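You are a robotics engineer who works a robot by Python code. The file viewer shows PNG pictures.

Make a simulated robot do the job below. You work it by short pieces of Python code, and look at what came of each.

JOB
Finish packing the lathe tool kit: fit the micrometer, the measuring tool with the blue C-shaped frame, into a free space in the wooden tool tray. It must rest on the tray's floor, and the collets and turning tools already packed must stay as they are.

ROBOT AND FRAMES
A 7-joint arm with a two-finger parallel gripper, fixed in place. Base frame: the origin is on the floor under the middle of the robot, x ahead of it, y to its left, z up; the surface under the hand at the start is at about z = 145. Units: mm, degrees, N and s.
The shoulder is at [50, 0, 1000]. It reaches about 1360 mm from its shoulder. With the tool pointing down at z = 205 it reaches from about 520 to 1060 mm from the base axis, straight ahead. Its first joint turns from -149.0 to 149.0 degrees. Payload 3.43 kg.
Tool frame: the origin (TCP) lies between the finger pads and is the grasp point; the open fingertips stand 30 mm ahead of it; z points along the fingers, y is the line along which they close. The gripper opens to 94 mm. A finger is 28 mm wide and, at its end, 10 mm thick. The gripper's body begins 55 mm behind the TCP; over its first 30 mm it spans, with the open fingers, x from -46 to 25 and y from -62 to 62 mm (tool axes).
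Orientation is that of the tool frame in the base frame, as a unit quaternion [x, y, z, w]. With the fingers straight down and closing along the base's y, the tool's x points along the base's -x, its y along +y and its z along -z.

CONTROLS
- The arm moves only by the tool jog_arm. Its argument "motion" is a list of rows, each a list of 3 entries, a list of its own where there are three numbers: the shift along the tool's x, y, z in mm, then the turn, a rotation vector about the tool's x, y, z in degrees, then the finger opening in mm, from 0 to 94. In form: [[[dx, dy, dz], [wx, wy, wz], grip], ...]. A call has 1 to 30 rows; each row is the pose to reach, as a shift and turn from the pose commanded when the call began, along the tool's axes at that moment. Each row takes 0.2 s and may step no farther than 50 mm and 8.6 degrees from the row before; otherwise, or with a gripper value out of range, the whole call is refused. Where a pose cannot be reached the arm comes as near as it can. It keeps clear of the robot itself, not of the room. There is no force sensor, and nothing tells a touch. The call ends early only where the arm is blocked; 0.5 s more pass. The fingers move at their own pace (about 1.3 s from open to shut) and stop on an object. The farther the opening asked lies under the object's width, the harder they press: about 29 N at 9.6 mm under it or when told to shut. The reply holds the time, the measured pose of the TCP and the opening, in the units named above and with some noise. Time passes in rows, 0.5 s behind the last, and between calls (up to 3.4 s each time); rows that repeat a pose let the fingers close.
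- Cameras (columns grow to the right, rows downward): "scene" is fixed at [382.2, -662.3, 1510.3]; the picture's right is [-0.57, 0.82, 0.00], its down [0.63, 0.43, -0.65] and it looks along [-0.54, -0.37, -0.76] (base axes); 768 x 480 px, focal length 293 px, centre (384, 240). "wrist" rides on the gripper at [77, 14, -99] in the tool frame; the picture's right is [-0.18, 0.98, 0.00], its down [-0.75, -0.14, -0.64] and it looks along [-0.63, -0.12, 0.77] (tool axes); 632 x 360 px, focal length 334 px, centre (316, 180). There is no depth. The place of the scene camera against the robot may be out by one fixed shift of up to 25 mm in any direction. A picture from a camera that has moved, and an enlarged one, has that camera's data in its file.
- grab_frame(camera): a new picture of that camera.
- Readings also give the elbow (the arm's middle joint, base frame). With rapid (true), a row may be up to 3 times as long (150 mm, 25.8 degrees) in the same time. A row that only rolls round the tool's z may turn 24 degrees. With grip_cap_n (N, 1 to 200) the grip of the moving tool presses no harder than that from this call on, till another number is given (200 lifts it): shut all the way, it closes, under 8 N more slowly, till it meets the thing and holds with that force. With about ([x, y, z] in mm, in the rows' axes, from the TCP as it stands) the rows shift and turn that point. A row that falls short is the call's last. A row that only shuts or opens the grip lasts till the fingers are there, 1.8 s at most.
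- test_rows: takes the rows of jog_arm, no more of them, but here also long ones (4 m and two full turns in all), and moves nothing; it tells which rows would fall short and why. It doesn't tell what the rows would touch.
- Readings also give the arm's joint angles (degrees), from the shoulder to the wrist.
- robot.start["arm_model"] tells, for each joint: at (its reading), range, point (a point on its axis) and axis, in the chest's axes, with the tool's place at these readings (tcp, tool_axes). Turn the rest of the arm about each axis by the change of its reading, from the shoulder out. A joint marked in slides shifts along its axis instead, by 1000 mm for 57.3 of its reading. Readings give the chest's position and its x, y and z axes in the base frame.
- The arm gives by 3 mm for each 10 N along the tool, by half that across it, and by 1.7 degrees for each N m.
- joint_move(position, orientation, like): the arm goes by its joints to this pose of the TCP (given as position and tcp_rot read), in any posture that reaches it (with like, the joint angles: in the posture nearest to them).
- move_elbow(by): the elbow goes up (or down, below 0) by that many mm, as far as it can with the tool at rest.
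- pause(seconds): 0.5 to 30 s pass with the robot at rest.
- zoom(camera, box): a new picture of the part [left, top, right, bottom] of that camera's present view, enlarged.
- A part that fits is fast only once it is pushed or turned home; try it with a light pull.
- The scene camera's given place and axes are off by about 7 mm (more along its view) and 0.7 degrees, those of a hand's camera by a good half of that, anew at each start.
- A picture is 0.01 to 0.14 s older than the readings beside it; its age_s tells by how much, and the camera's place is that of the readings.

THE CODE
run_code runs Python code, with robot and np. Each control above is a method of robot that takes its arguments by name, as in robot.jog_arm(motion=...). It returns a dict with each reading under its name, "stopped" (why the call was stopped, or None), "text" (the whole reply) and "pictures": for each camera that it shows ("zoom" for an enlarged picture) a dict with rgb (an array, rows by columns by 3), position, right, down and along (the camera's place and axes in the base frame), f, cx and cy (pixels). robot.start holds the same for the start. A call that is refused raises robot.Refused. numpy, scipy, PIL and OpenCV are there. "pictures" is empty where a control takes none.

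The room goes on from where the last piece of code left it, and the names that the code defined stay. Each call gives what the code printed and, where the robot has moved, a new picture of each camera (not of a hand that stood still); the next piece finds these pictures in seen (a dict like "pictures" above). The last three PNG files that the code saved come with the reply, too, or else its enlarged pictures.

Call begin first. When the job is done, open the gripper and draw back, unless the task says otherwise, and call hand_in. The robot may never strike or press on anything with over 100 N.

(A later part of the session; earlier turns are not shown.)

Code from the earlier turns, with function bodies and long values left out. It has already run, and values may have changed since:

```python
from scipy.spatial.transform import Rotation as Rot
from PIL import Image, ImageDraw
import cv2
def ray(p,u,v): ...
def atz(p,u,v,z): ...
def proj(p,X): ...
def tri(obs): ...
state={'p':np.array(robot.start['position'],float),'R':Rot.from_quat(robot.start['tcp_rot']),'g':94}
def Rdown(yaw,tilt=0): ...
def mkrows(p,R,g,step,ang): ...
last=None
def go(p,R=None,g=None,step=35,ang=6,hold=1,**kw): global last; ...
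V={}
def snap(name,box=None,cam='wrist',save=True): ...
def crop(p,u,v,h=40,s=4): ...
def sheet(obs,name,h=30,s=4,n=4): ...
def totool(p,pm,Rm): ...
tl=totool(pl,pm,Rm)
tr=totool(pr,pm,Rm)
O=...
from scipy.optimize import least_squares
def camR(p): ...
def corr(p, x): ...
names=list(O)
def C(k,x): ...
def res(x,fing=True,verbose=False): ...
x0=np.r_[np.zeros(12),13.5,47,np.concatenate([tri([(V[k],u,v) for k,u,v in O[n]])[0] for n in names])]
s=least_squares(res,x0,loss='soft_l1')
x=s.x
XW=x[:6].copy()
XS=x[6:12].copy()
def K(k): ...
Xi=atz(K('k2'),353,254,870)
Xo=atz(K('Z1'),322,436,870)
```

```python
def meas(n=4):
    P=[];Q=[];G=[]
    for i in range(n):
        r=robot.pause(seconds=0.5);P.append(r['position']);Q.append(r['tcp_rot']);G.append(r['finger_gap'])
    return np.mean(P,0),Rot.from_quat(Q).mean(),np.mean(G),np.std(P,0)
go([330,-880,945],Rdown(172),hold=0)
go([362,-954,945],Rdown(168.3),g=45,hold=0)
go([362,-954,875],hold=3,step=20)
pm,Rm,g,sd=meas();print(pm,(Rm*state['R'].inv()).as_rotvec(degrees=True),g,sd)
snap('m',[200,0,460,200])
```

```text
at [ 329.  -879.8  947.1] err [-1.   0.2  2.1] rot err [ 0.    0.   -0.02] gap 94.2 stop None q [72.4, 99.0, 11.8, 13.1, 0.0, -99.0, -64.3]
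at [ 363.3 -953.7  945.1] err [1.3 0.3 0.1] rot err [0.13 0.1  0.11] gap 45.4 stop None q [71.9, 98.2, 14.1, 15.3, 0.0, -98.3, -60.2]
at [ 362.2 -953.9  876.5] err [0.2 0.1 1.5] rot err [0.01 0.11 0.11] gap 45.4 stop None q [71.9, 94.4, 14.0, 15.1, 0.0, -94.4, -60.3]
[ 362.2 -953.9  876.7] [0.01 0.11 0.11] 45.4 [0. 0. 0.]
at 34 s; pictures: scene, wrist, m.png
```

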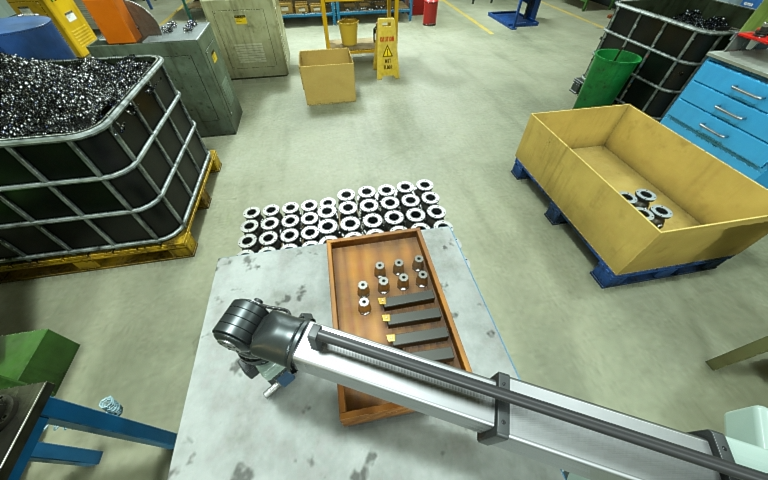

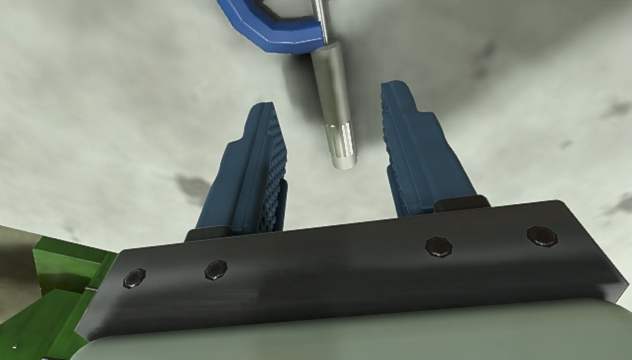

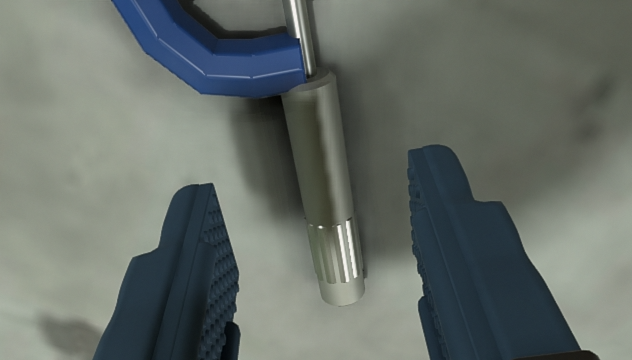

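```python
m=K('m');mt=totool(m,pm,Rm)
for u,v in [(213,183),(240,285),(408,151),(412,260)]: print('finger',atz(mt,u,v,30))
dz=pm[2]-809
for u,v in [(283,95),(335,80),(323,300),(366,294),(250,98),(283,92)]: print('mic',u,v,atz(mt,u,v,dz))
# table height by photometric agreement of table-plane orthophotos
def ortho(p,z,x0,x1,y0,y1,s=1.0):
    xs,ys=np.meshgrid(np.arange(x0,x1,s),np.arange(y0,y1,s));P=np.stack([xs,ys,np.full_like(xs,z)],-1)-p['position']
    w=P@p['along'];u=p['cx']+p['f']*(P@p['right'])/w-0.5;v=p['cy']+p['f']*(P@p['down'])/w-0.5
    return cv2.remap(p['rgb'],u.astype('f4'),v.astype('f4'),cv2.INTER_LINEAR)
print('stain',tri([(K('c'),105,125),(K('d2'),223,246),(K('h2'),403,258),(K('f'),235,337),(K('a'),26,147)]))
ims=[ortho(K(k),809,260,440,-1010,-910,0.4)[::-1] for k in ('d2','h2','m','c')]
Image.fromarray(np.vstack([np.hstack(ims[:2]),np.hstack(ims[2:])])).save('o.png')
```

```text
finger [ 12.83 -22.91  30.  ]
finger [-18.55 -23.86  30.  ]
finger [12.38 24.65 30.  ]
finger [-18.82  23.72  30.  ]
mic 283 95 [17.95 -5.1  67.7 ]
mic 335 80 [19.34 10.03 67.7 ]
mic 323 300 [-56.99  -5.22  67.7 ]
mic 366 294 [-57.08  10.43  67.7 ]
mic 250 98 [ 18.86 -14.53  67.7 ]
mic 283 92 [18.78 -4.93 67.7 ]
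stain (array([  365.03, -1004.79,   804.19]), array([ 3.28,  3.13,  2.99,  3.74, 13.05]))
at 34 s; pictures: o.png
```

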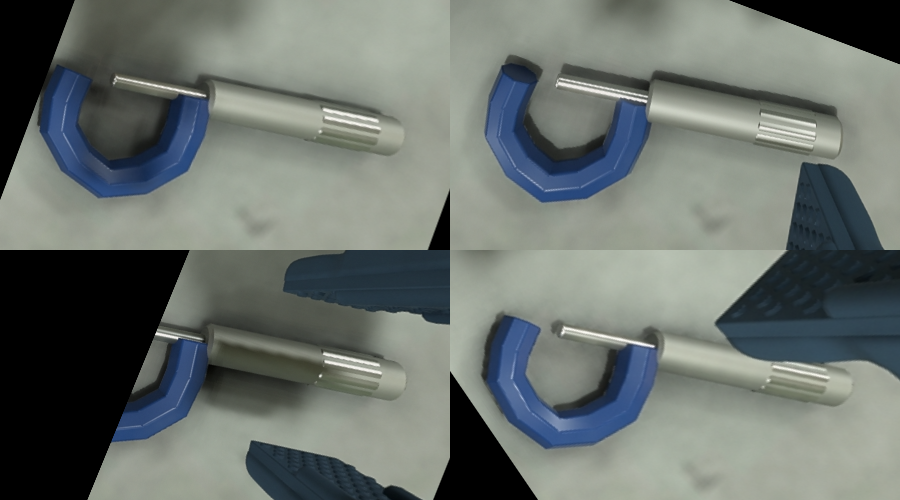

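```python
go([362.6,-952.2,845],hold=1,step=10)
go([362.6,-952.2,836],hold=3,step=4)
snap('n',[200,0,460,200])
```

```text
at [ 362.  -952.1  846.5] err [-0.6  0.1  1.5] rot err [0.13 0.1  0.11] gap 45.4 stop None q [71.8, 92.7, 13.8, 15.0, 0.0, -92.7, -60.2]
at [ 362.5 -952.2  836.9] err [-0.1  0.   0.9] rot err [0.01 0.11 0.11] gap 45.4 stop None q [71.8, 92.2, 13.8, 15.0, 0.0, -92.2, -60.2]
at 36 s; pictures: scene, wrist, n.png
```

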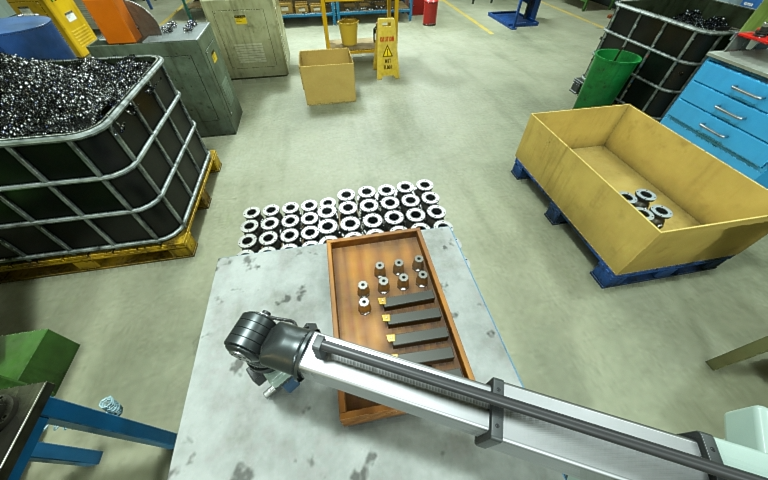

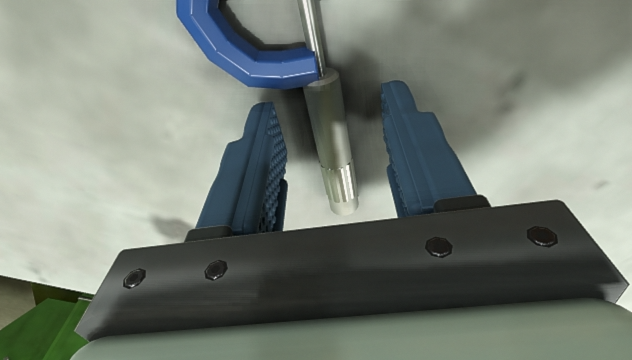

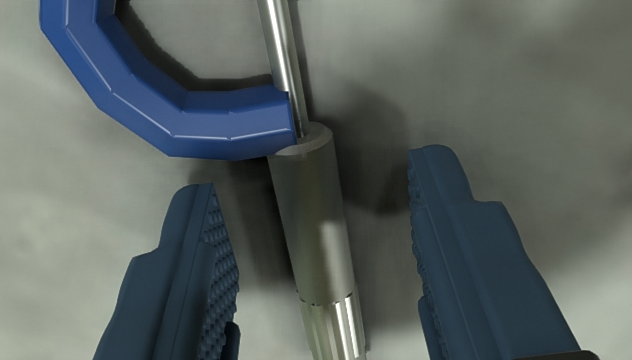

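```python
n=K('n')
for A,B in [((201,93),(168,156)),((205,77),(172,136)),((252,77),(229,141)),((301,38),(288,92))]:
    print(tri([(m,*A),(n,*B)]))
go([362.6,-952.2,832],hold=3,step=2)
snap('o',[200,0,460,200])
```

```text
(array([ 331.11, -974.13,  819.19]), array([0.5, 0.5]))
(array([ 328.15, -971.71,  817.39]), array([0.59, 0.59]))
(array([ 330.94, -958.7 ,  825.19]), array([0.53, 0.53]))
(array([ 328.68, -944.68,  818.19]), array([0.77, 0.77]))
at [ 363.5 -953.2  834.3] err [ 0.9 -1.   2.3] rot err [0.01 0.11 0.11] gap 45.4 stop None q [71.8, 92.0, 13.9, 15.0, 0.0, -92.0, -60.2]
at 37 s; pictures: scene, wrist, o.png
```

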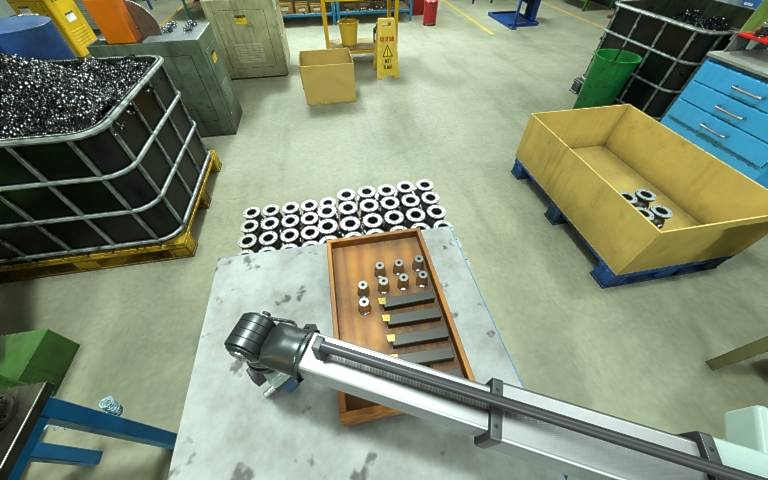

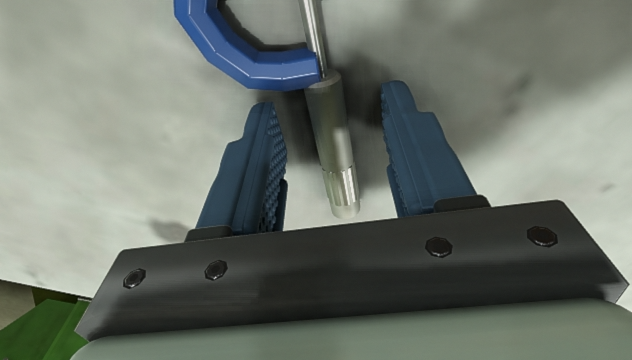

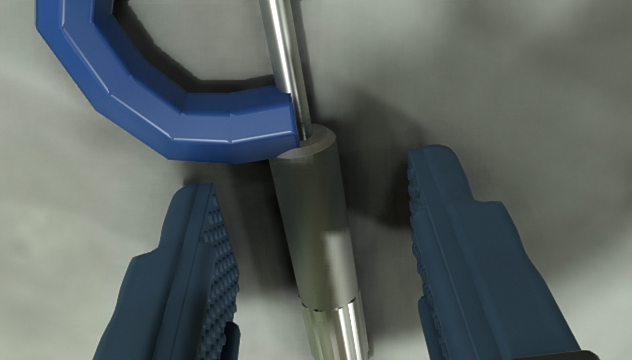

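```python
go([362.6,-952.2,831.3],g=26,hold=3)
go(state['p'],g=0,hold=4)
snap('p',[200,0,460,200])
```

```text
at [ 363.1 -952.   832.9] err [0.5 0.2 1.6] rot err [0.01 0.11 0.11] gap 26.2 stop None q [71.8, 91.9, 13.8, 15.0, 0.0, -92.0, -60.2]
at [ 363.  -952.2  832.9] err [0.4 0.  1.6] rot err [0.   0.   0.11] gap 14.2 stop None q [71.8, 91.9, 13.8, 15.0, 0.0, -91.9, -60.2]
at 40 s; pictures: scene, wrist, p.png
```

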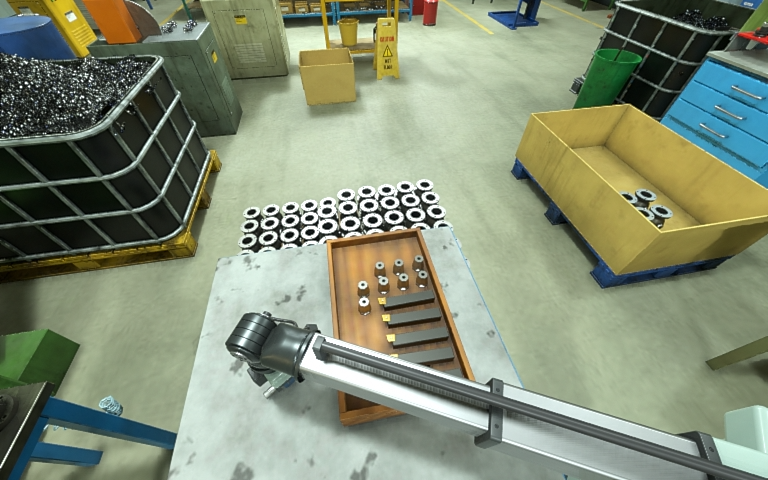

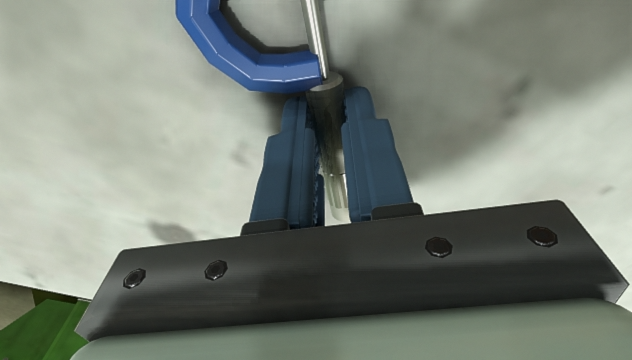

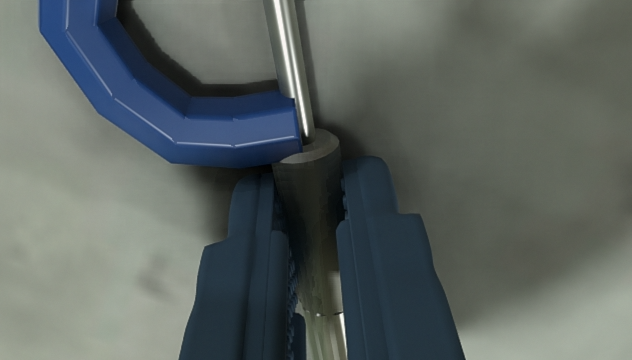

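```python
go([362.6,-952.2,851],hold=4,step=5)
snap('q',[200,0,460,200])
```

```text
at [ 362.3 -950.7  854.3] err [-0.3  1.5  3.3] rot err [0.   0.   0.22] gap 14.2 stop None q [71.9, 93.0, 13.8, 15.0, 0.1, -93.1, -60.2]
at 42 s; pictures: scene, wrist, q.png
```

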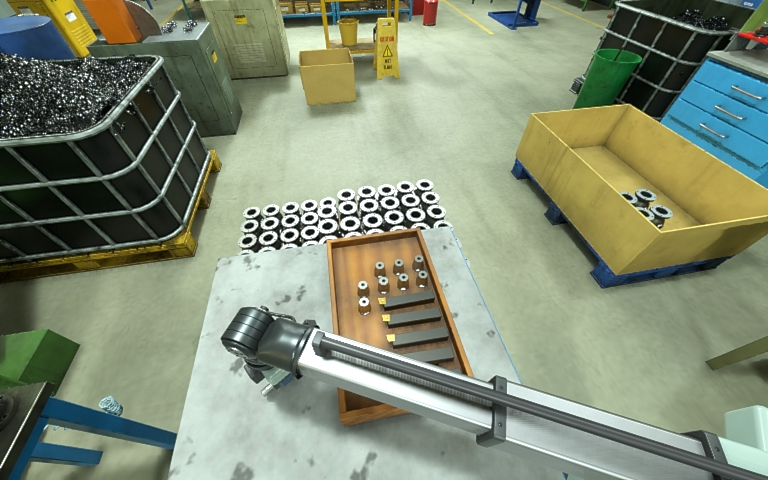

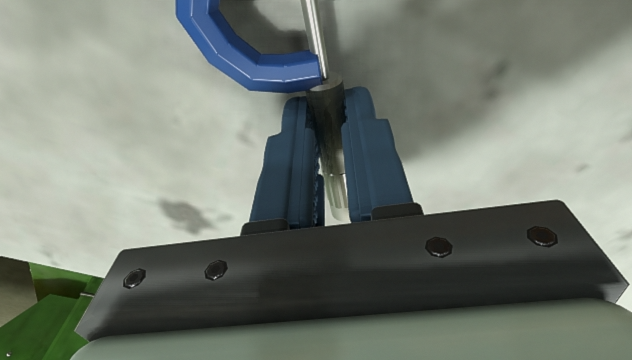

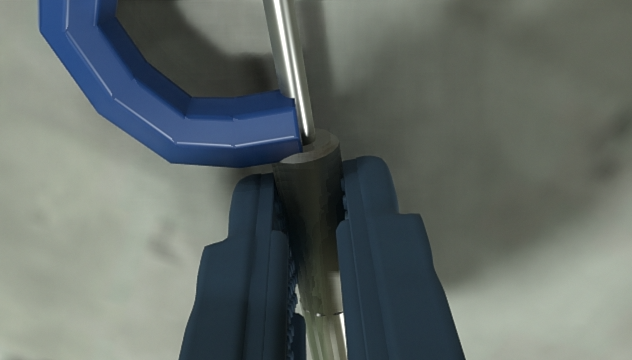

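```python
az=np.radians(224.8);U=np.array([np.cos(az),np.sin(az),0]);W=np.array([np.sin(az),-np.cos(az),0]);T0=np.array([345,-787,0.])
def T(u,v,z): return T0+u*U+v*W+[0,0,z]
def uv(X): d=np.array(X)-T0; return np.array([d@U,d@W,X[2]])
print(T(92,63,0),W)
go([362.6,-952.2,945],hold=0,step=15)
go(T(92,63,945),Rdown(224.8),hold=3,step=14,ang=4)
snap('r')
```

```text
[ 235.33 -807.12    0.  ] [-0.7   0.71  0.  ]
at [ 363.6 -952.   948.8] err [1.  0.2 3.8] rot err [0.01 0.11 0.11] gap 0.1 stop None q [71.8, 98.4, 14.2, 15.3, -0.1, -98.5, -60.2]
at [ 235.8 -805.7  946.8] err [0.47 1.42 1.8 ] rot err [-0.19  0.17 -0.24] gap 0.1 stop None q [77.0, 100.0, 9.2, 10.3, -0.1, -99.8, -121.7]
at 48 s; pictures: scene, wrist, r.png
```

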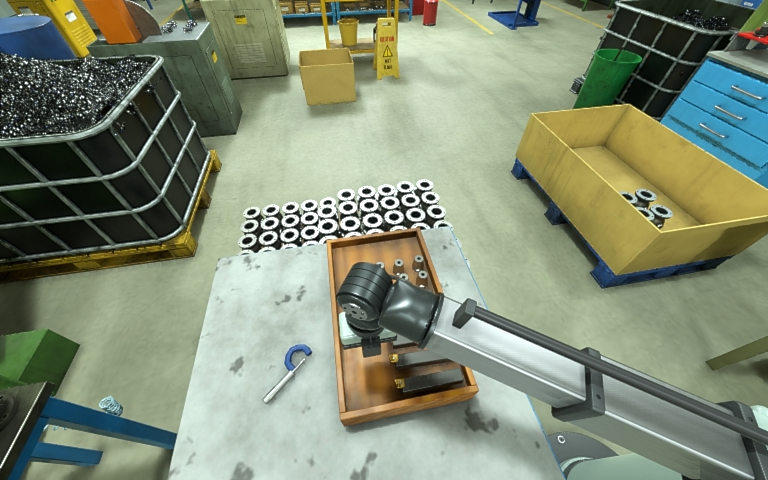

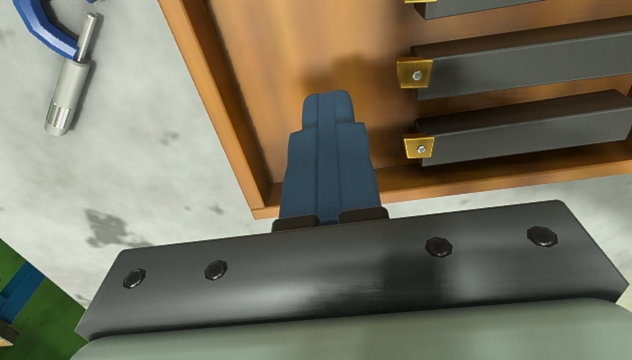

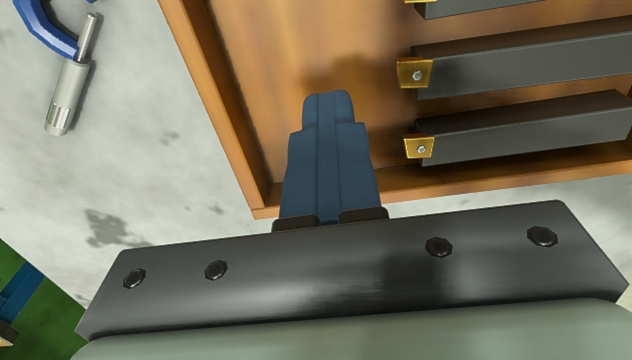

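```python
go([330,-945,945],Rdown(166),g=70,hold=1)
go([330,-945,905],hold=3,step=20)
snap('s',[200,0,460,200])
go([295,-940,905],hold=3,step=20)
snap('t',[200,0,460,200])
```

```text
at [ 329.3 -944.   946.4] err [-0.7  1.   1.4] rot err [-0.09  0.24 -0.14] gap 69.9 stop None q [73.5, 98.4, 13.7, 14.7, -0.3, -98.4, -59.4]
at [ 328.6 -944.3  906.1] err [-1.4  0.7  1.1] rot err [-0.33  0.16 -0.01] gap 69.9 stop None q [73.5, 96.2, 13.5, 14.5, -0.3, -96.1, -59.5]
at [ 295.8 -939.5  906.9] err [0.8 0.5 1.9] rot err [-0.33  0.16 -0.14] gap 69.9 stop None q [75.3, 96.2, 13.2, 14.1, -0.3, -96.2, -61.3]
at 52 s; pictures: scene, wrist, s.png, t.png
```

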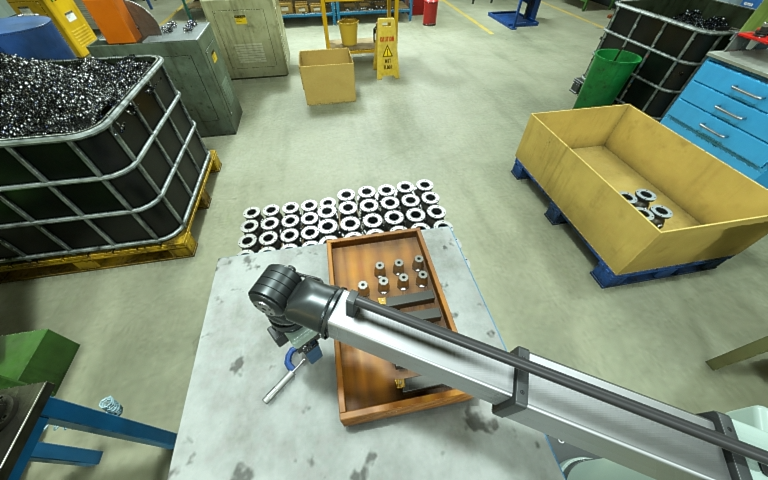

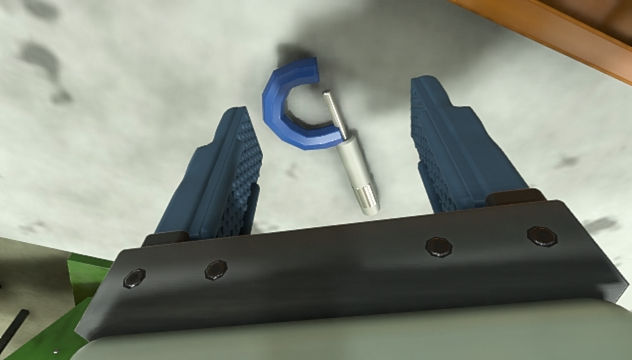

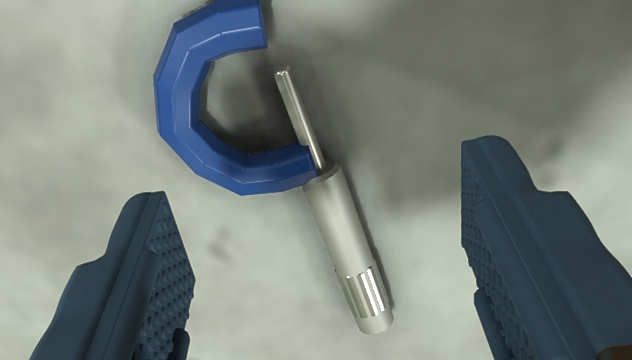

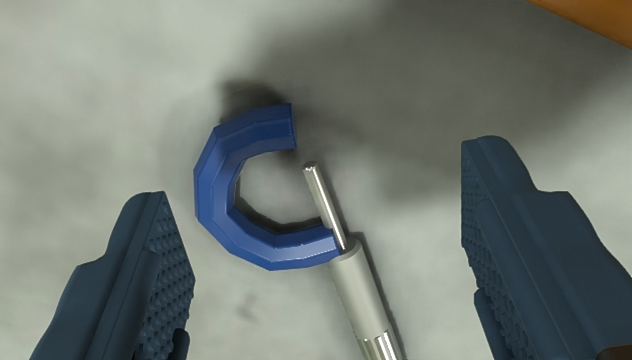

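```python
s_,t_=K('s'),K('t')
print(tri([(s_,281,70),(t_,310,165)]),tri([(s_,321,176),(t_,344,252)]),tri([(s_,348,277),(t_,372,341)]))
P1=atz(s_,281,70,809);P2=atz(s_,321,176,809);P3=atz(s_,376,326,809)
print(P1,P2,P3,np.degrees(np.arctan2(*(P1-P3)[[1,0]])),np.degrees(np.arctan2(*(P2-P3)[[1,0]])))
for u,v in [(302,187),(340,167),(358,328),(393,318)]: print(atz(s_,u,v,809))
A=V['p']['rgb'][60:360,130:480];B=V['q']['rgb'][60:360,130:480]
Image.fromarray(np.hstack([A,B])).resize((1400,600),Image.BICUBIC).save('cmp.png')
```

```text
(array([ 309.41, -947.41,  812.71]), array([0.58, 0.58])) (array([ 347.01, -949.6 ,  814.69]), array([0.49, 0.49])) (array([ 377.71, -951.89,  834.45]), array([0.31, 0.31]))
[ 310.45 -947.4   809.  ] [ 349.65 -950.06  809.  ] [ 424.37 -955.77  809.  ] 175.79868992432276 175.62701706730942
[ 350.78 -958.07  809.  ]
[ 349.26 -942.54  809.  ]
[ 422.24 -963.3   809.  ]
[ 423.11 -947.61  809.  ]
at 52 s; pictures: cmp.png
```

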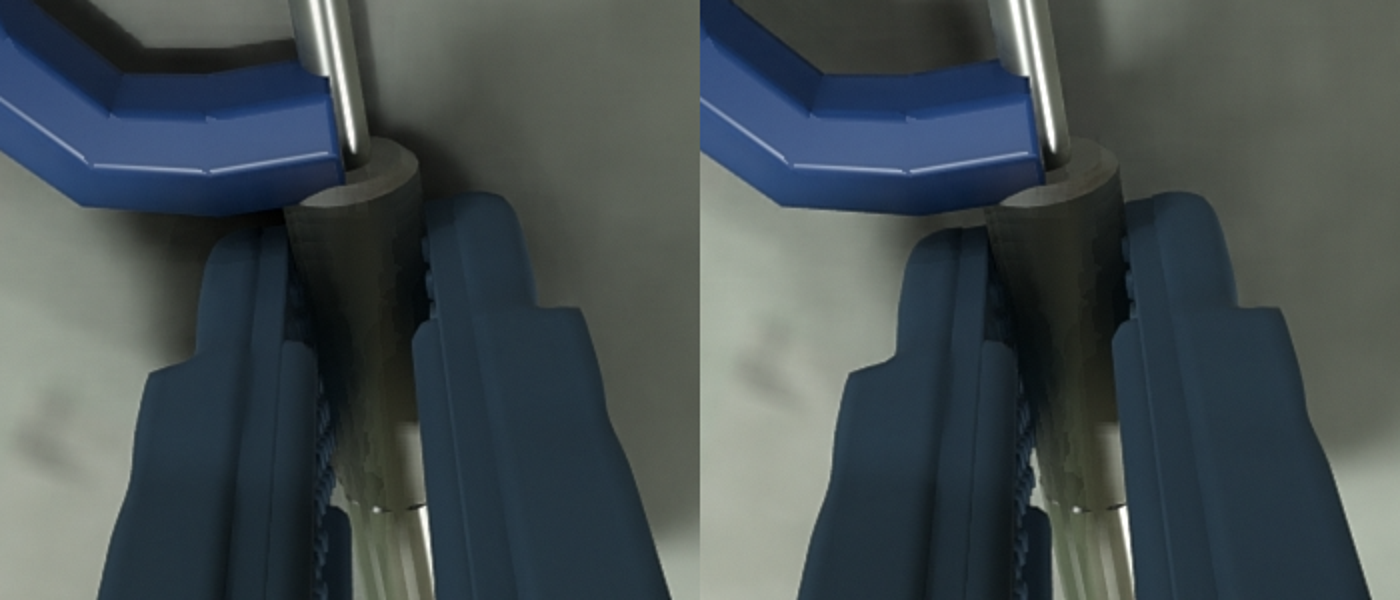

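```python
go([367,-951.5,905],Rdown(175.7),g=40,hold=0)
go([367,-951.5,850],hold=3,step=14)
r=last;pm=np.array(r['position']);Rm=Rot.from_quat(r['tcp_rot'])
snap('u',[200,0,460,200])
```

```text
at [ 366.2 -950.3  905.2] err [-0.8  1.2  0.2] rot err [ 0.34 -0.13  0.06] gap 40.0 stop None q [71.6, 96.0, 14.1, 15.1, 0.1, -96.1, -67.5]
at [ 365.5 -952.4  849.6] err [-1.5 -0.9 -0.4] rot err [ 0.34 -0.24  0.06] gap 40.0 stop None q [71.7, 92.9, 14.0, 14.9, 0.1, -93.0, -67.5]
at 55 s; pictures: scene, wrist, u.png
```

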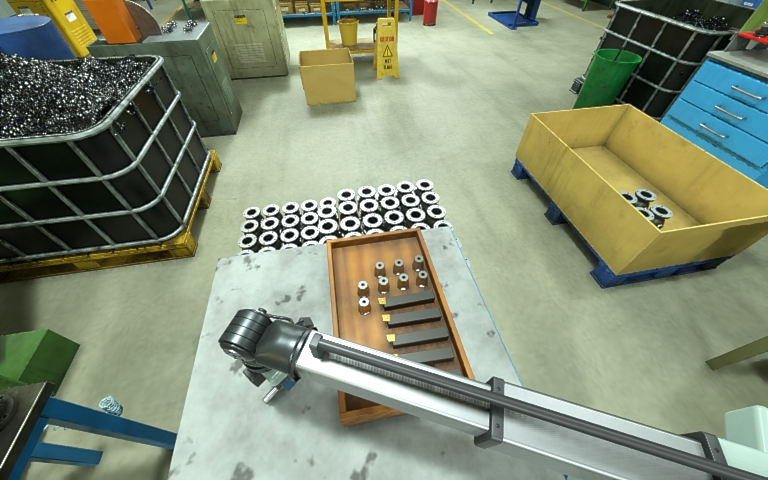

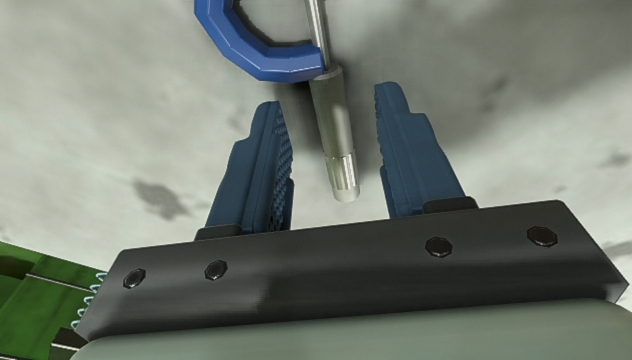

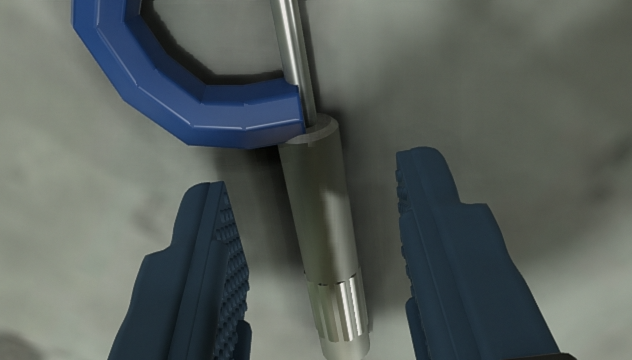

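```python
ut=totool(K('u'),pm,Rm);dz=pm[2]-809.5
B=[atz(ut,u,v,dz) for u,v in [(279,146),(338,128),(316,330),(368,330),(245,149)]]
for q_ in B: print(q_)
print(atz(ut,223,181,30),atz(ut,397,151,30))
yb=(B[0][1]+B[1][1]+B[2][1]+B[3][1])/4-0.7
xb=B[4][0]-17
print(yb,xb)
p=state['p']+state['R'].apply([xb,yb,0]);p[2]=836
go(p,hold=3,step=5)
sift=cv2.SIFT_create()
def Cpos(pic):
    im=pic['rgb'].astype(float);mk=((im[...,2]-im[...,0]>35)&(im[...,2]-im[...,1]>25))
    mk[175:]=False
    ys,xs=np.nonzero(mk);return xs.mean(),ys.mean(),mk.sum()
for z in [836,834,833,832,831,830]:
    p[2]=z;r=go(p.copy(),hold=2)
    pic=snap('w%d'%z,[200,0,460,200],save=(z==830))
    print(z,Cpos(pic),pic['position'])
```

```text
[15.06 -6.91 40.1 ]
[17.01  8.28 40.1 ]
[-46.48  -7.34  40.1 ]
[-49.3    8.79  40.1 ]
[ 15.81 -15.51  40.1 ]
[ 12.98 -20.93  30.  ] [13.16 21.21 30.  ]
0.005698018059702603 -1.190242679057981
at [ 366.7 -951.9  837.2] err [-1.49 -0.32  1.2 ] rot err [ 0.34 -0.24  0.06] gap 40.0 stop None q [71.6, 92.1, 14.0, 14.9, 0.1, -92.3, -67.4]
at [ 366.7 -951.9  837.1] err [-1.49 -0.32  1.1 ] rot err [ 0.34 -0.24  0.06] gap 40.0 stop None q [71.6, 92.1, 14.0, 14.9, 0.1, -92.3, -67.4]
836 (np.float64(160.9038062283737), np.float64(98.27882982069833), np.int64(15895)) [ 289.9 -930.6  936.7]
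at [ 368.4 -951.5  836.1] err [0.21 0.08 2.1 ] rot err [ 0.34 -0.24  0.06] gap 40.0 stop None q [71.5, 92.0, 14.0, 14.9, 0.1, -92.2, -67.4]
834 (np.float64(161.8378233719893), np.float64(97.91156705322629), np.int64(16815)) [ 292.1 -932.4  935.5]
at [ 369.2 -952.   834.5] err [ 1.01 -0.42  1.5 ] rot err [ 0.34 -0.24  0.06] gap 40.0 stop None q [71.5, 92.0, 14.0, 14.9, 0.1, -92.1, -67.4]
833 (np.float64(160.45253745484692), np.float64(99.12257949902292), np.int64(16887)) [ 291.7 -932.1  933.8]
at [ 369.3 -949.5  834. ] err [1.11 2.08 2.  ] rot err [ 0.34 -0.24  0.06] gap 40.0 stop None q [71.5, 91.9, 14.0, 14.9, 0.1, -92.1, -67.4]
832 (np.float64(153.77137436262302), np.float64(101.79989327641408), np.int64(16866)) [ 290.9 -930.2  932.1]
at [ 368.6 -951.4  832.1] err [0.41 0.18 1.1 ] rot err [ 0.34 -0.24  0.06] gap 40.0 stop None q [71.5, 91.9, 14.0, 14.9, 0.1, -92.0, -67.4]
831 (np.float64(153.39475634083786), np.float64(103.14591051581647), np.int64(17545)) [ 291.2 -931.1  931.7]
at [ 366.5 -950.8  831. ] err [-1.69  0.78  1.  ] rot err [ 0.34 -0.24  0.06] gap 40.0 stop None q [71.5, 91.8, 14.0, 14.9, 0.1, -91.9, -67.4]
830 (np.float64(151.89574336829116), np.float64(104.1726207167293), np.int64(17831)) [ 291.  -930.6  930.7]
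at 61 s; pictures: scene, wrist, w830.png
```

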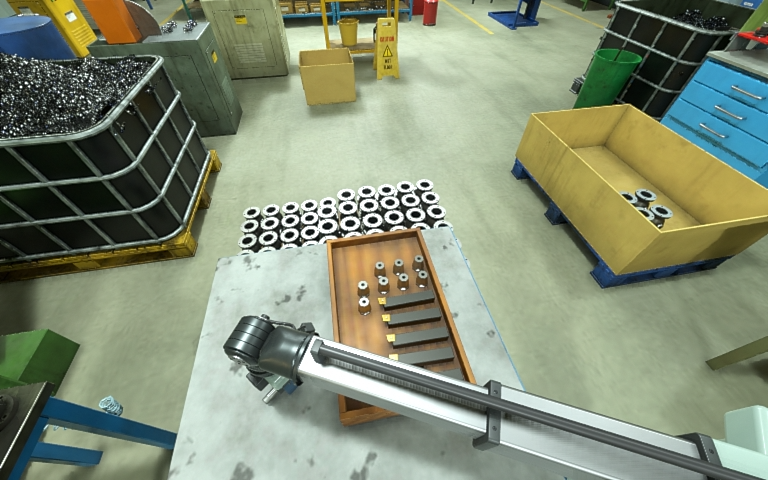

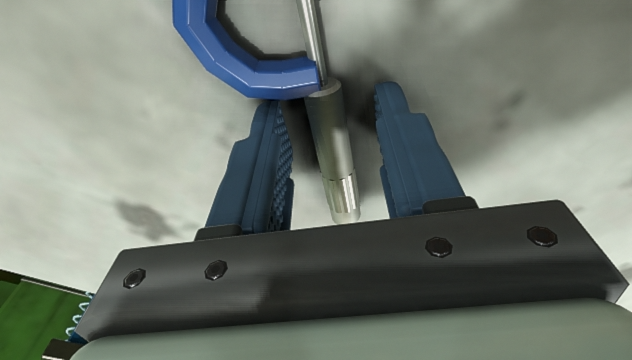

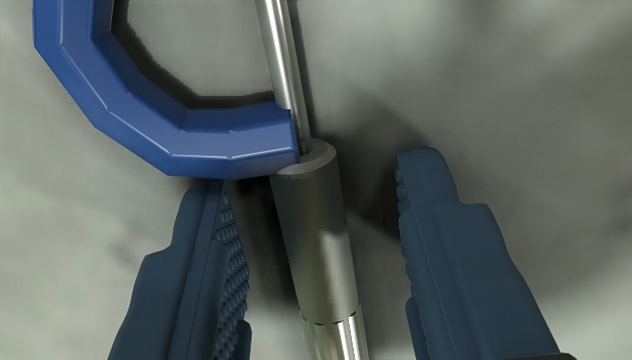

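```python
def reg(A,B,mask):
    ga=cv2.cvtColor(A,cv2.COLOR_RGB2HSV)[...,1].astype('f4');gb=cv2.cvtColor(B,cv2.COLOR_RGB2HSV)[...,1].astype('f4')
    M=np.eye(2,3,dtype='f4')
    cc,M=cv2.findTransformECC(ga,gb,M,cv2.MOTION_AFFINE,(3,200,1e-6),mask,5)
    return M
mask=np.zeros((360,632),'u1');mask[5:165,20:290]=255
def show(keys):
    for k in keys:
        M=reg(V['w830']['rgb'],V[k]['rgb'],mask);c_=np.array([200,130,1.])
        print(k,'scale %.4f'%M[0,0],'shift',M@c_-c_[:2],V[k]['position'])
for z in [829,828,827]:
    p[2]=z;r=go(p.copy(),hold=2)
    pic=snap('w%d'%z,[200,0,460,200],save=(z==827))
show(['w%d'%z for z in [836,834,833,832,831,830,829,828,827]])
```

```text
at [ 369.  -951.9  830.5] err [ 0.81 -0.32  1.5 ] rot err [ 0.34 -0.24  0.06] gap 40.0 stop None q [71.5, 91.7, 14.0, 14.9, 0.1, -91.9, -67.4]
at [ 367.8 -950.6  830.5] err [-0.39  0.98  2.5 ] rot err [ 0.22 -0.24  0.06] gap 39.9 stop None q [71.6, 91.7, 14.0, 14.9, 0.1, -91.8, -67.4]
at [ 367.8 -950.6  830.4] err [-0.39  0.98  3.4 ] rot err [ 0.22 -0.12  0.06] gap 40.0 stop None q [71.6, 91.7, 14.0, 14.9, 0.1, -91.8, -67.4]
w836 scale 0.9564 shift [ 6.73 -7.66] [ 289.9 -930.6  936.7]
w834 scale 0.9772 shift [  4.94 -10.77] [ 292.1 -932.4  935.5]
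w833 scale 0.9840 shift [ 4.39 -9.05] [ 291.7 -932.1  933.8]
w832 scale 0.9874 shift [ 1.16 -3.61] [ 290.9 -930.2  932.1]
w831 scale 0.9935 shift [ 0.76 -1.83] [ 291.2 -931.1  931.7]
w830 scale 1.0000 shift [-0.  0.] [ 291.  -930.6  930.7]
w829 scale 1.0136 shift [ 1.98 -1.16] [ 292.7 -932.4  930. ]
w828 scale 1.0059 shift [3.13 5.63] [ 291.2 -931.7  929.8]
w827 scale 1.0046 shift [2.99 5.69] [ 291.3 -931.6  929.8]
at 63 s; pictures: scene, wrist, w827.png
```

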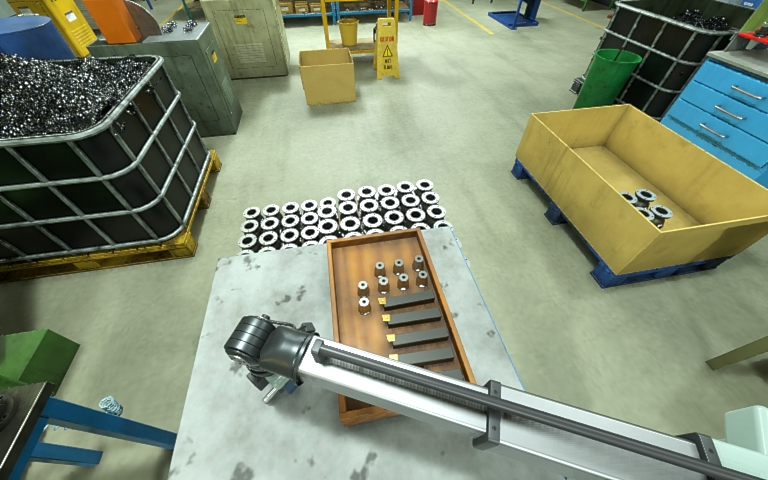

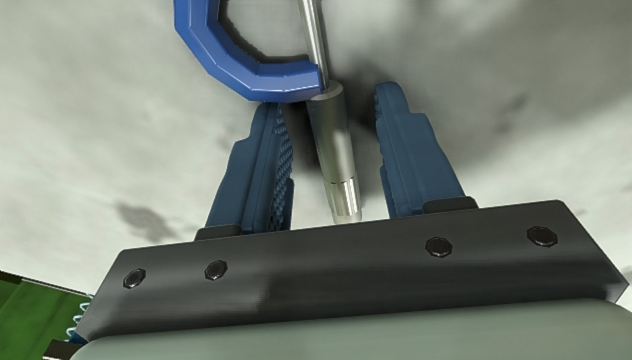

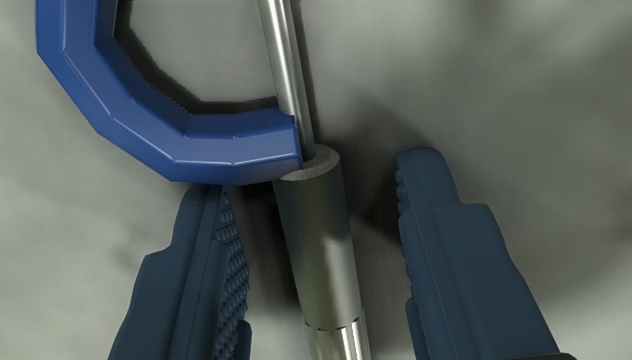

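```python
p=state['p']+state['R'].apply([-0.7,0,0]);p[2]=829.5
go(p.copy(),g=24,hold=3)
snap('x0',[200,0,460,200])
go(p.copy(),g=0,hold=5)
snap('x1',[200,0,460,200])
```

```text
at [ 366.8 -951.9  829.9] err [-2.09 -0.26  0.4 ] rot err [ 0.22 -0.12  0.06] gap 23.8 stop None q [71.6, 91.8, 14.0, 14.9, 0.1, -91.8, -67.4]
at [ 366.9 -951.9  829.9] err [-1.99 -0.26  0.4 ] rot err [ 0.22 -0.12  0.06] gap 14.4 stop None q [71.6, 91.8, 14.0, 14.9, 0.1, -91.8, -67.4]
at 66 s; pictures: scene, wrist, x0.png, x1.png
```

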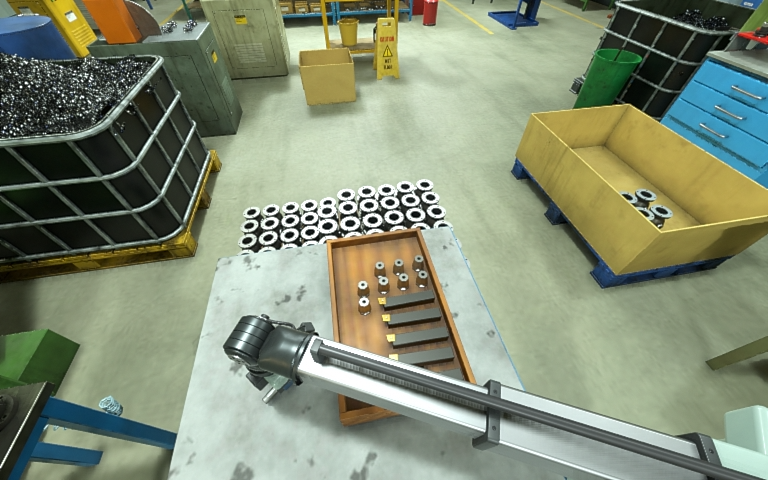

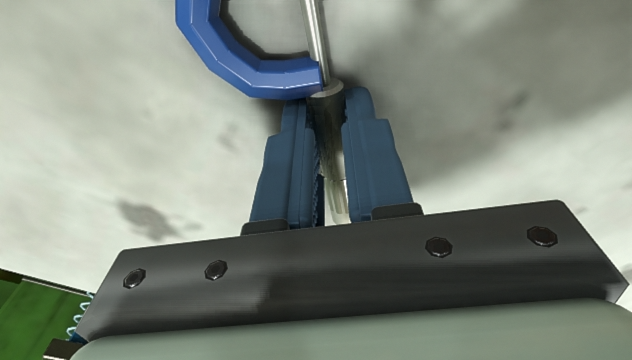

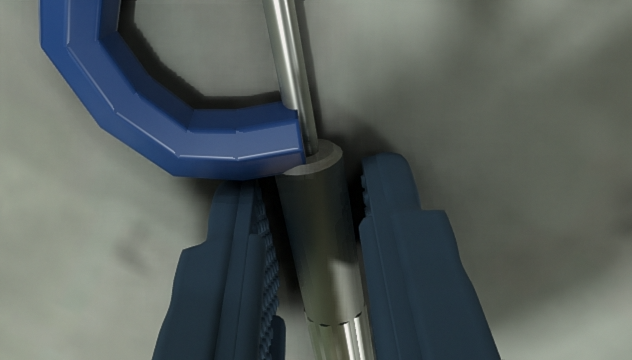

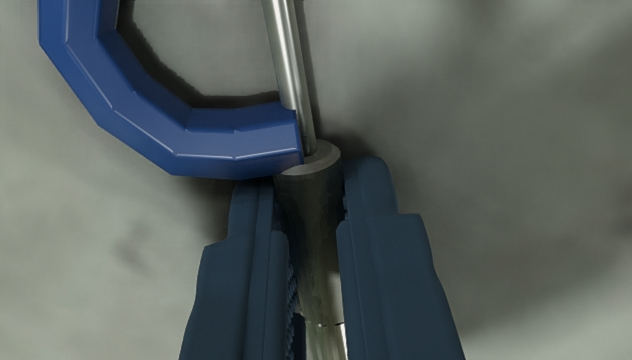

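```python
def chk(k='y'):
    pic=snap(k,[200,0,460,200],save=False)
    M=reg(V['x1']['rgb'],pic['rgb'],mask);c_=np.array([200,130,1.])
    print('  held: scale %.4f'%M[0,0],'shift',M@c_-c_[:2])
p[2]=837;go(p.copy(),hold=2,step=1.5);chk()
for i in range(3):
    r=robot.pause(seconds=4);print(r['finger_gap'],r['position']);chk()
snap('y',[200,0,460,200])
```

```text
at [ 367.4 -951.3  840.2] err [-1.49  0.34  3.2 ] rot err [-0.11  0.12  0.17] gap 14.4 stop None q [71.5, 92.2, 13.9, 14.9, -0.1, -92.2, -67.4]
  held: scale 0.9975 shift [ 0.1  -0.04]
14.4 [367.4, -951.4, 840.2]
  held: scale 0.9973 shift [ 0.08 -0.02]
14.4 [367.4, -951.4, 840.2]
  held: scale 0.9972 shift [ 0.05 -0.01]
14.4 [367.4, -951.4, 840.2]
  held: scale 0.9972 shift [ 0.1  -0.02]
at 79 s; pictures: scene, wrist, y.png
```

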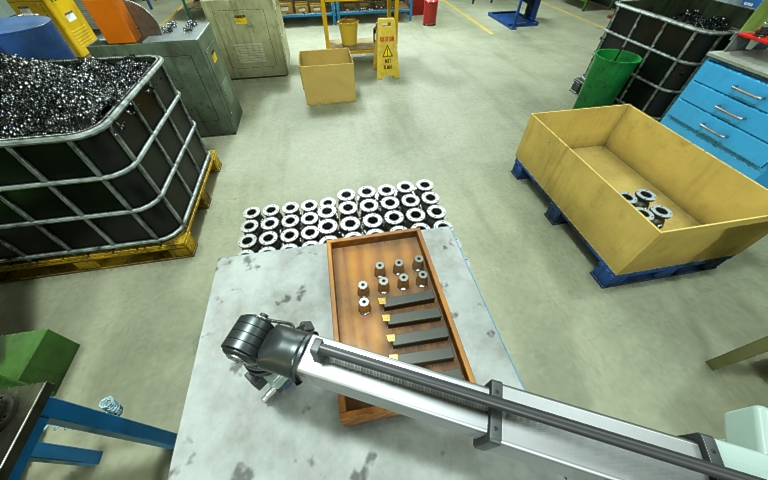

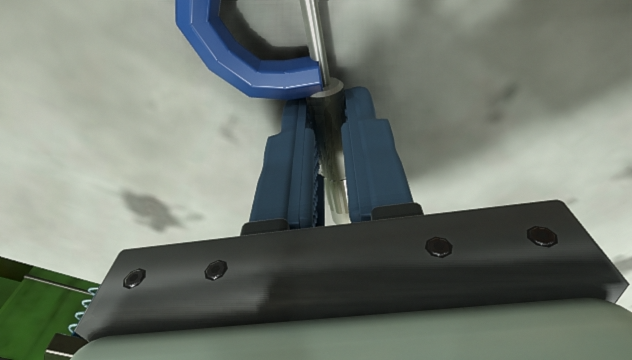

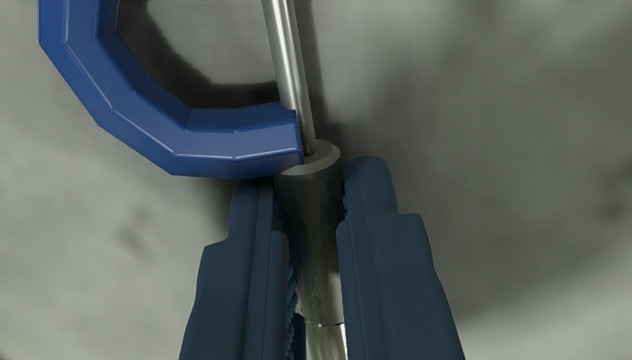

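```python
for z in [852,867,882,897,912]:
    p[2]=z;r=go(p.copy(),hold=1,step=3)
    if r['finger_gap']<12: print('LOST');break
    chk()
```

```text
at [ 367.9 -952.3  854.2] err [-0.99 -0.66  2.2 ] rot err [-0.11  0.12  0.17] gap 14.4 stop None q [71.5, 93.1, 14.0, 14.9, -0.1, -93.0, -67.3]
  held: scale 0.9958 shift [-0.02  0.21]
at [ 369.1 -950.4  869.2] err [0.21 1.24 2.2 ] rot err [-0.11  0.12  0.17] gap 14.4 stop None q [71.4, 93.9, 14.0, 14.9, -0.1, -93.9, -67.3]
  held: scale 0.9958 shift [-0.08  0.28]
at [ 370.  -951.8  884.5] err [ 1.11 -0.16  2.5 ] rot err [-0.11  0.12  0.17] gap 14.4 stop None q [71.4, 94.8, 14.1, 15.0, -0.1, -94.8, -67.3]
  held: scale 0.9956 shift [-0.11  0.33]
at [ 370.2 -950.2  898.7] err [1.31 1.44 1.7 ] rot err [-0.11  0.12  0.17] gap 14.4 stop None q [71.4, 95.7, 14.1, 15.0, -0.1, -95.6, -67.3]
  held: scale 0.9963 shift [-0.03  0.32]
at [ 370.2 -952.2  914.4] err [ 1.31 -0.56  2.4 ] rot err [-0.11  0.12  0.17] gap 14.4 stop None q [71.5, 96.5, 14.1, 15.1, -0.1, -96.4, -67.3]
  held: scale 0.9967 shift [-0.03  0.3 ]
at 86 s; pictures: scene, wrist, 124_zoom.png, 126_zoom.png, 128_zoom.png
```

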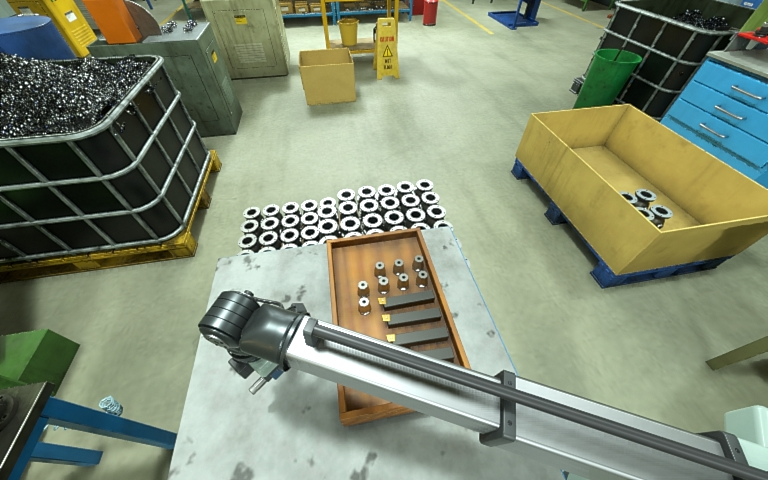

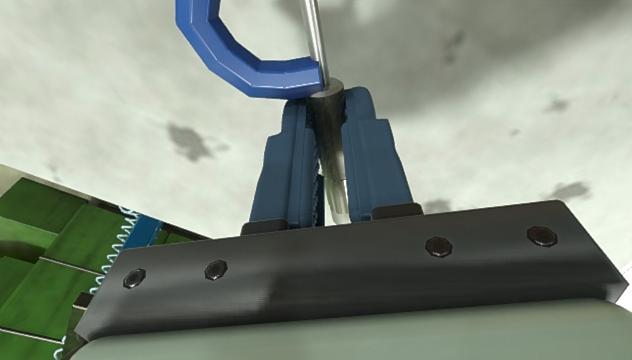

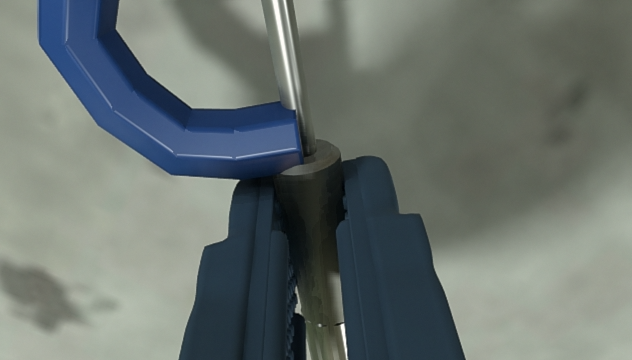

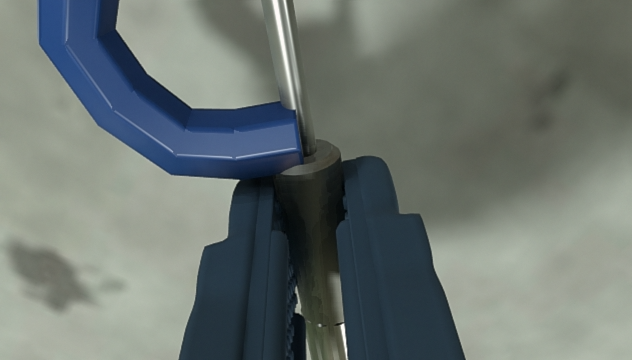

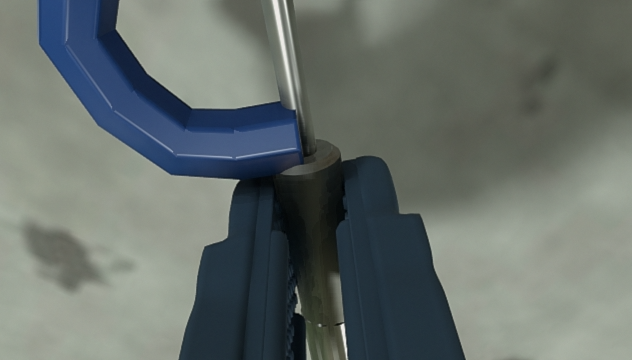

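```python
r=go(T(94,-125,913),Rdown(224.8),hold=1,ang=2.2);chk()
for v in [-60,0,63]:
    if r['finger_gap']<12: print('LOST');break
    r=go(T(94,v,913),hold=1,step=5);chk()
robot.pause(seconds=0.5)
snap('z1')
```

```text
at [ 366.4 -942.3  915.9] err [ 0.02 -0.37  2.9 ] rot err [-0.11 -0.04  0.12] gap 14.4 stop None q [71.4, 96.6, 13.9, 14.8, -0.2, -96.5, -116.3]
  held: scale 1.0009 shift [ 0.08 -0.4 ]
at [ 320.8 -894.5  914.2] err [0.22 1.31 1.2 ] rot err [-0.26  0.02  0.02] gap 14.4 stop None q [73.1, 97.0, 12.2, 13.1, -0.2, -96.9, -118.0]
  held: scale 0.9989 shift [ 0.04 -0.39]
at [ 278.7 -852.9  914.5] err [0.4  0.34 1.5 ] rot err [-0.26  0.02  0.02] gap 14.4 stop None q [75.0, 97.4, 10.7, 11.6, -0.1, -97.2, -119.8]
  held: scale 0.9925 shift [-0.82 -0.4 ]
at [ 234.  -807.7  914.5] err [0.09 0.83 1.5 ] rot err [-0.26  0.02  0.02] gap 14.4 stop None q [77.2, 97.9, 9.2, 10.0, -0.1, -97.7, -122.0]
Traceback (most recent call last):
  File "code31", line 5, in <module>
    r=go(T(94,v,913),hold=1,step=5);chk()
                                    ~~~^^
  File "code29", line 4, in chk
    M=reg(V['x1']['rgb'],pic['rgb'],mask);c_=np.array([200,130,1.])
  File "code27", line 5, in reg
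    cc,M=cv2.findTransformECC(ga,gb,M,cv2.MOTION_AFFINE,(3,200,1e-6),mask,5)
         ~~~~~~~~~~~~~~~~~~~~^^^^^^^^^^^^^^^^^^^^^^^^^^^^^^^^^^^^^^^^^^^^^^^
cv2.error: OpenCV(4.12.0) /io/opencv/modules/video/src/ecc.cpp:589: error: (-7:Iterations do not converge) The algorithm stopped before its convergence. The correlation is going to be minimized. Images may be uncorrelated or non-overlapped in function 'findTransformECC'
at 101 s; pictures: scene, wrist, 133_zoom.png, 135_zoom.png, 137_zoom.png
```

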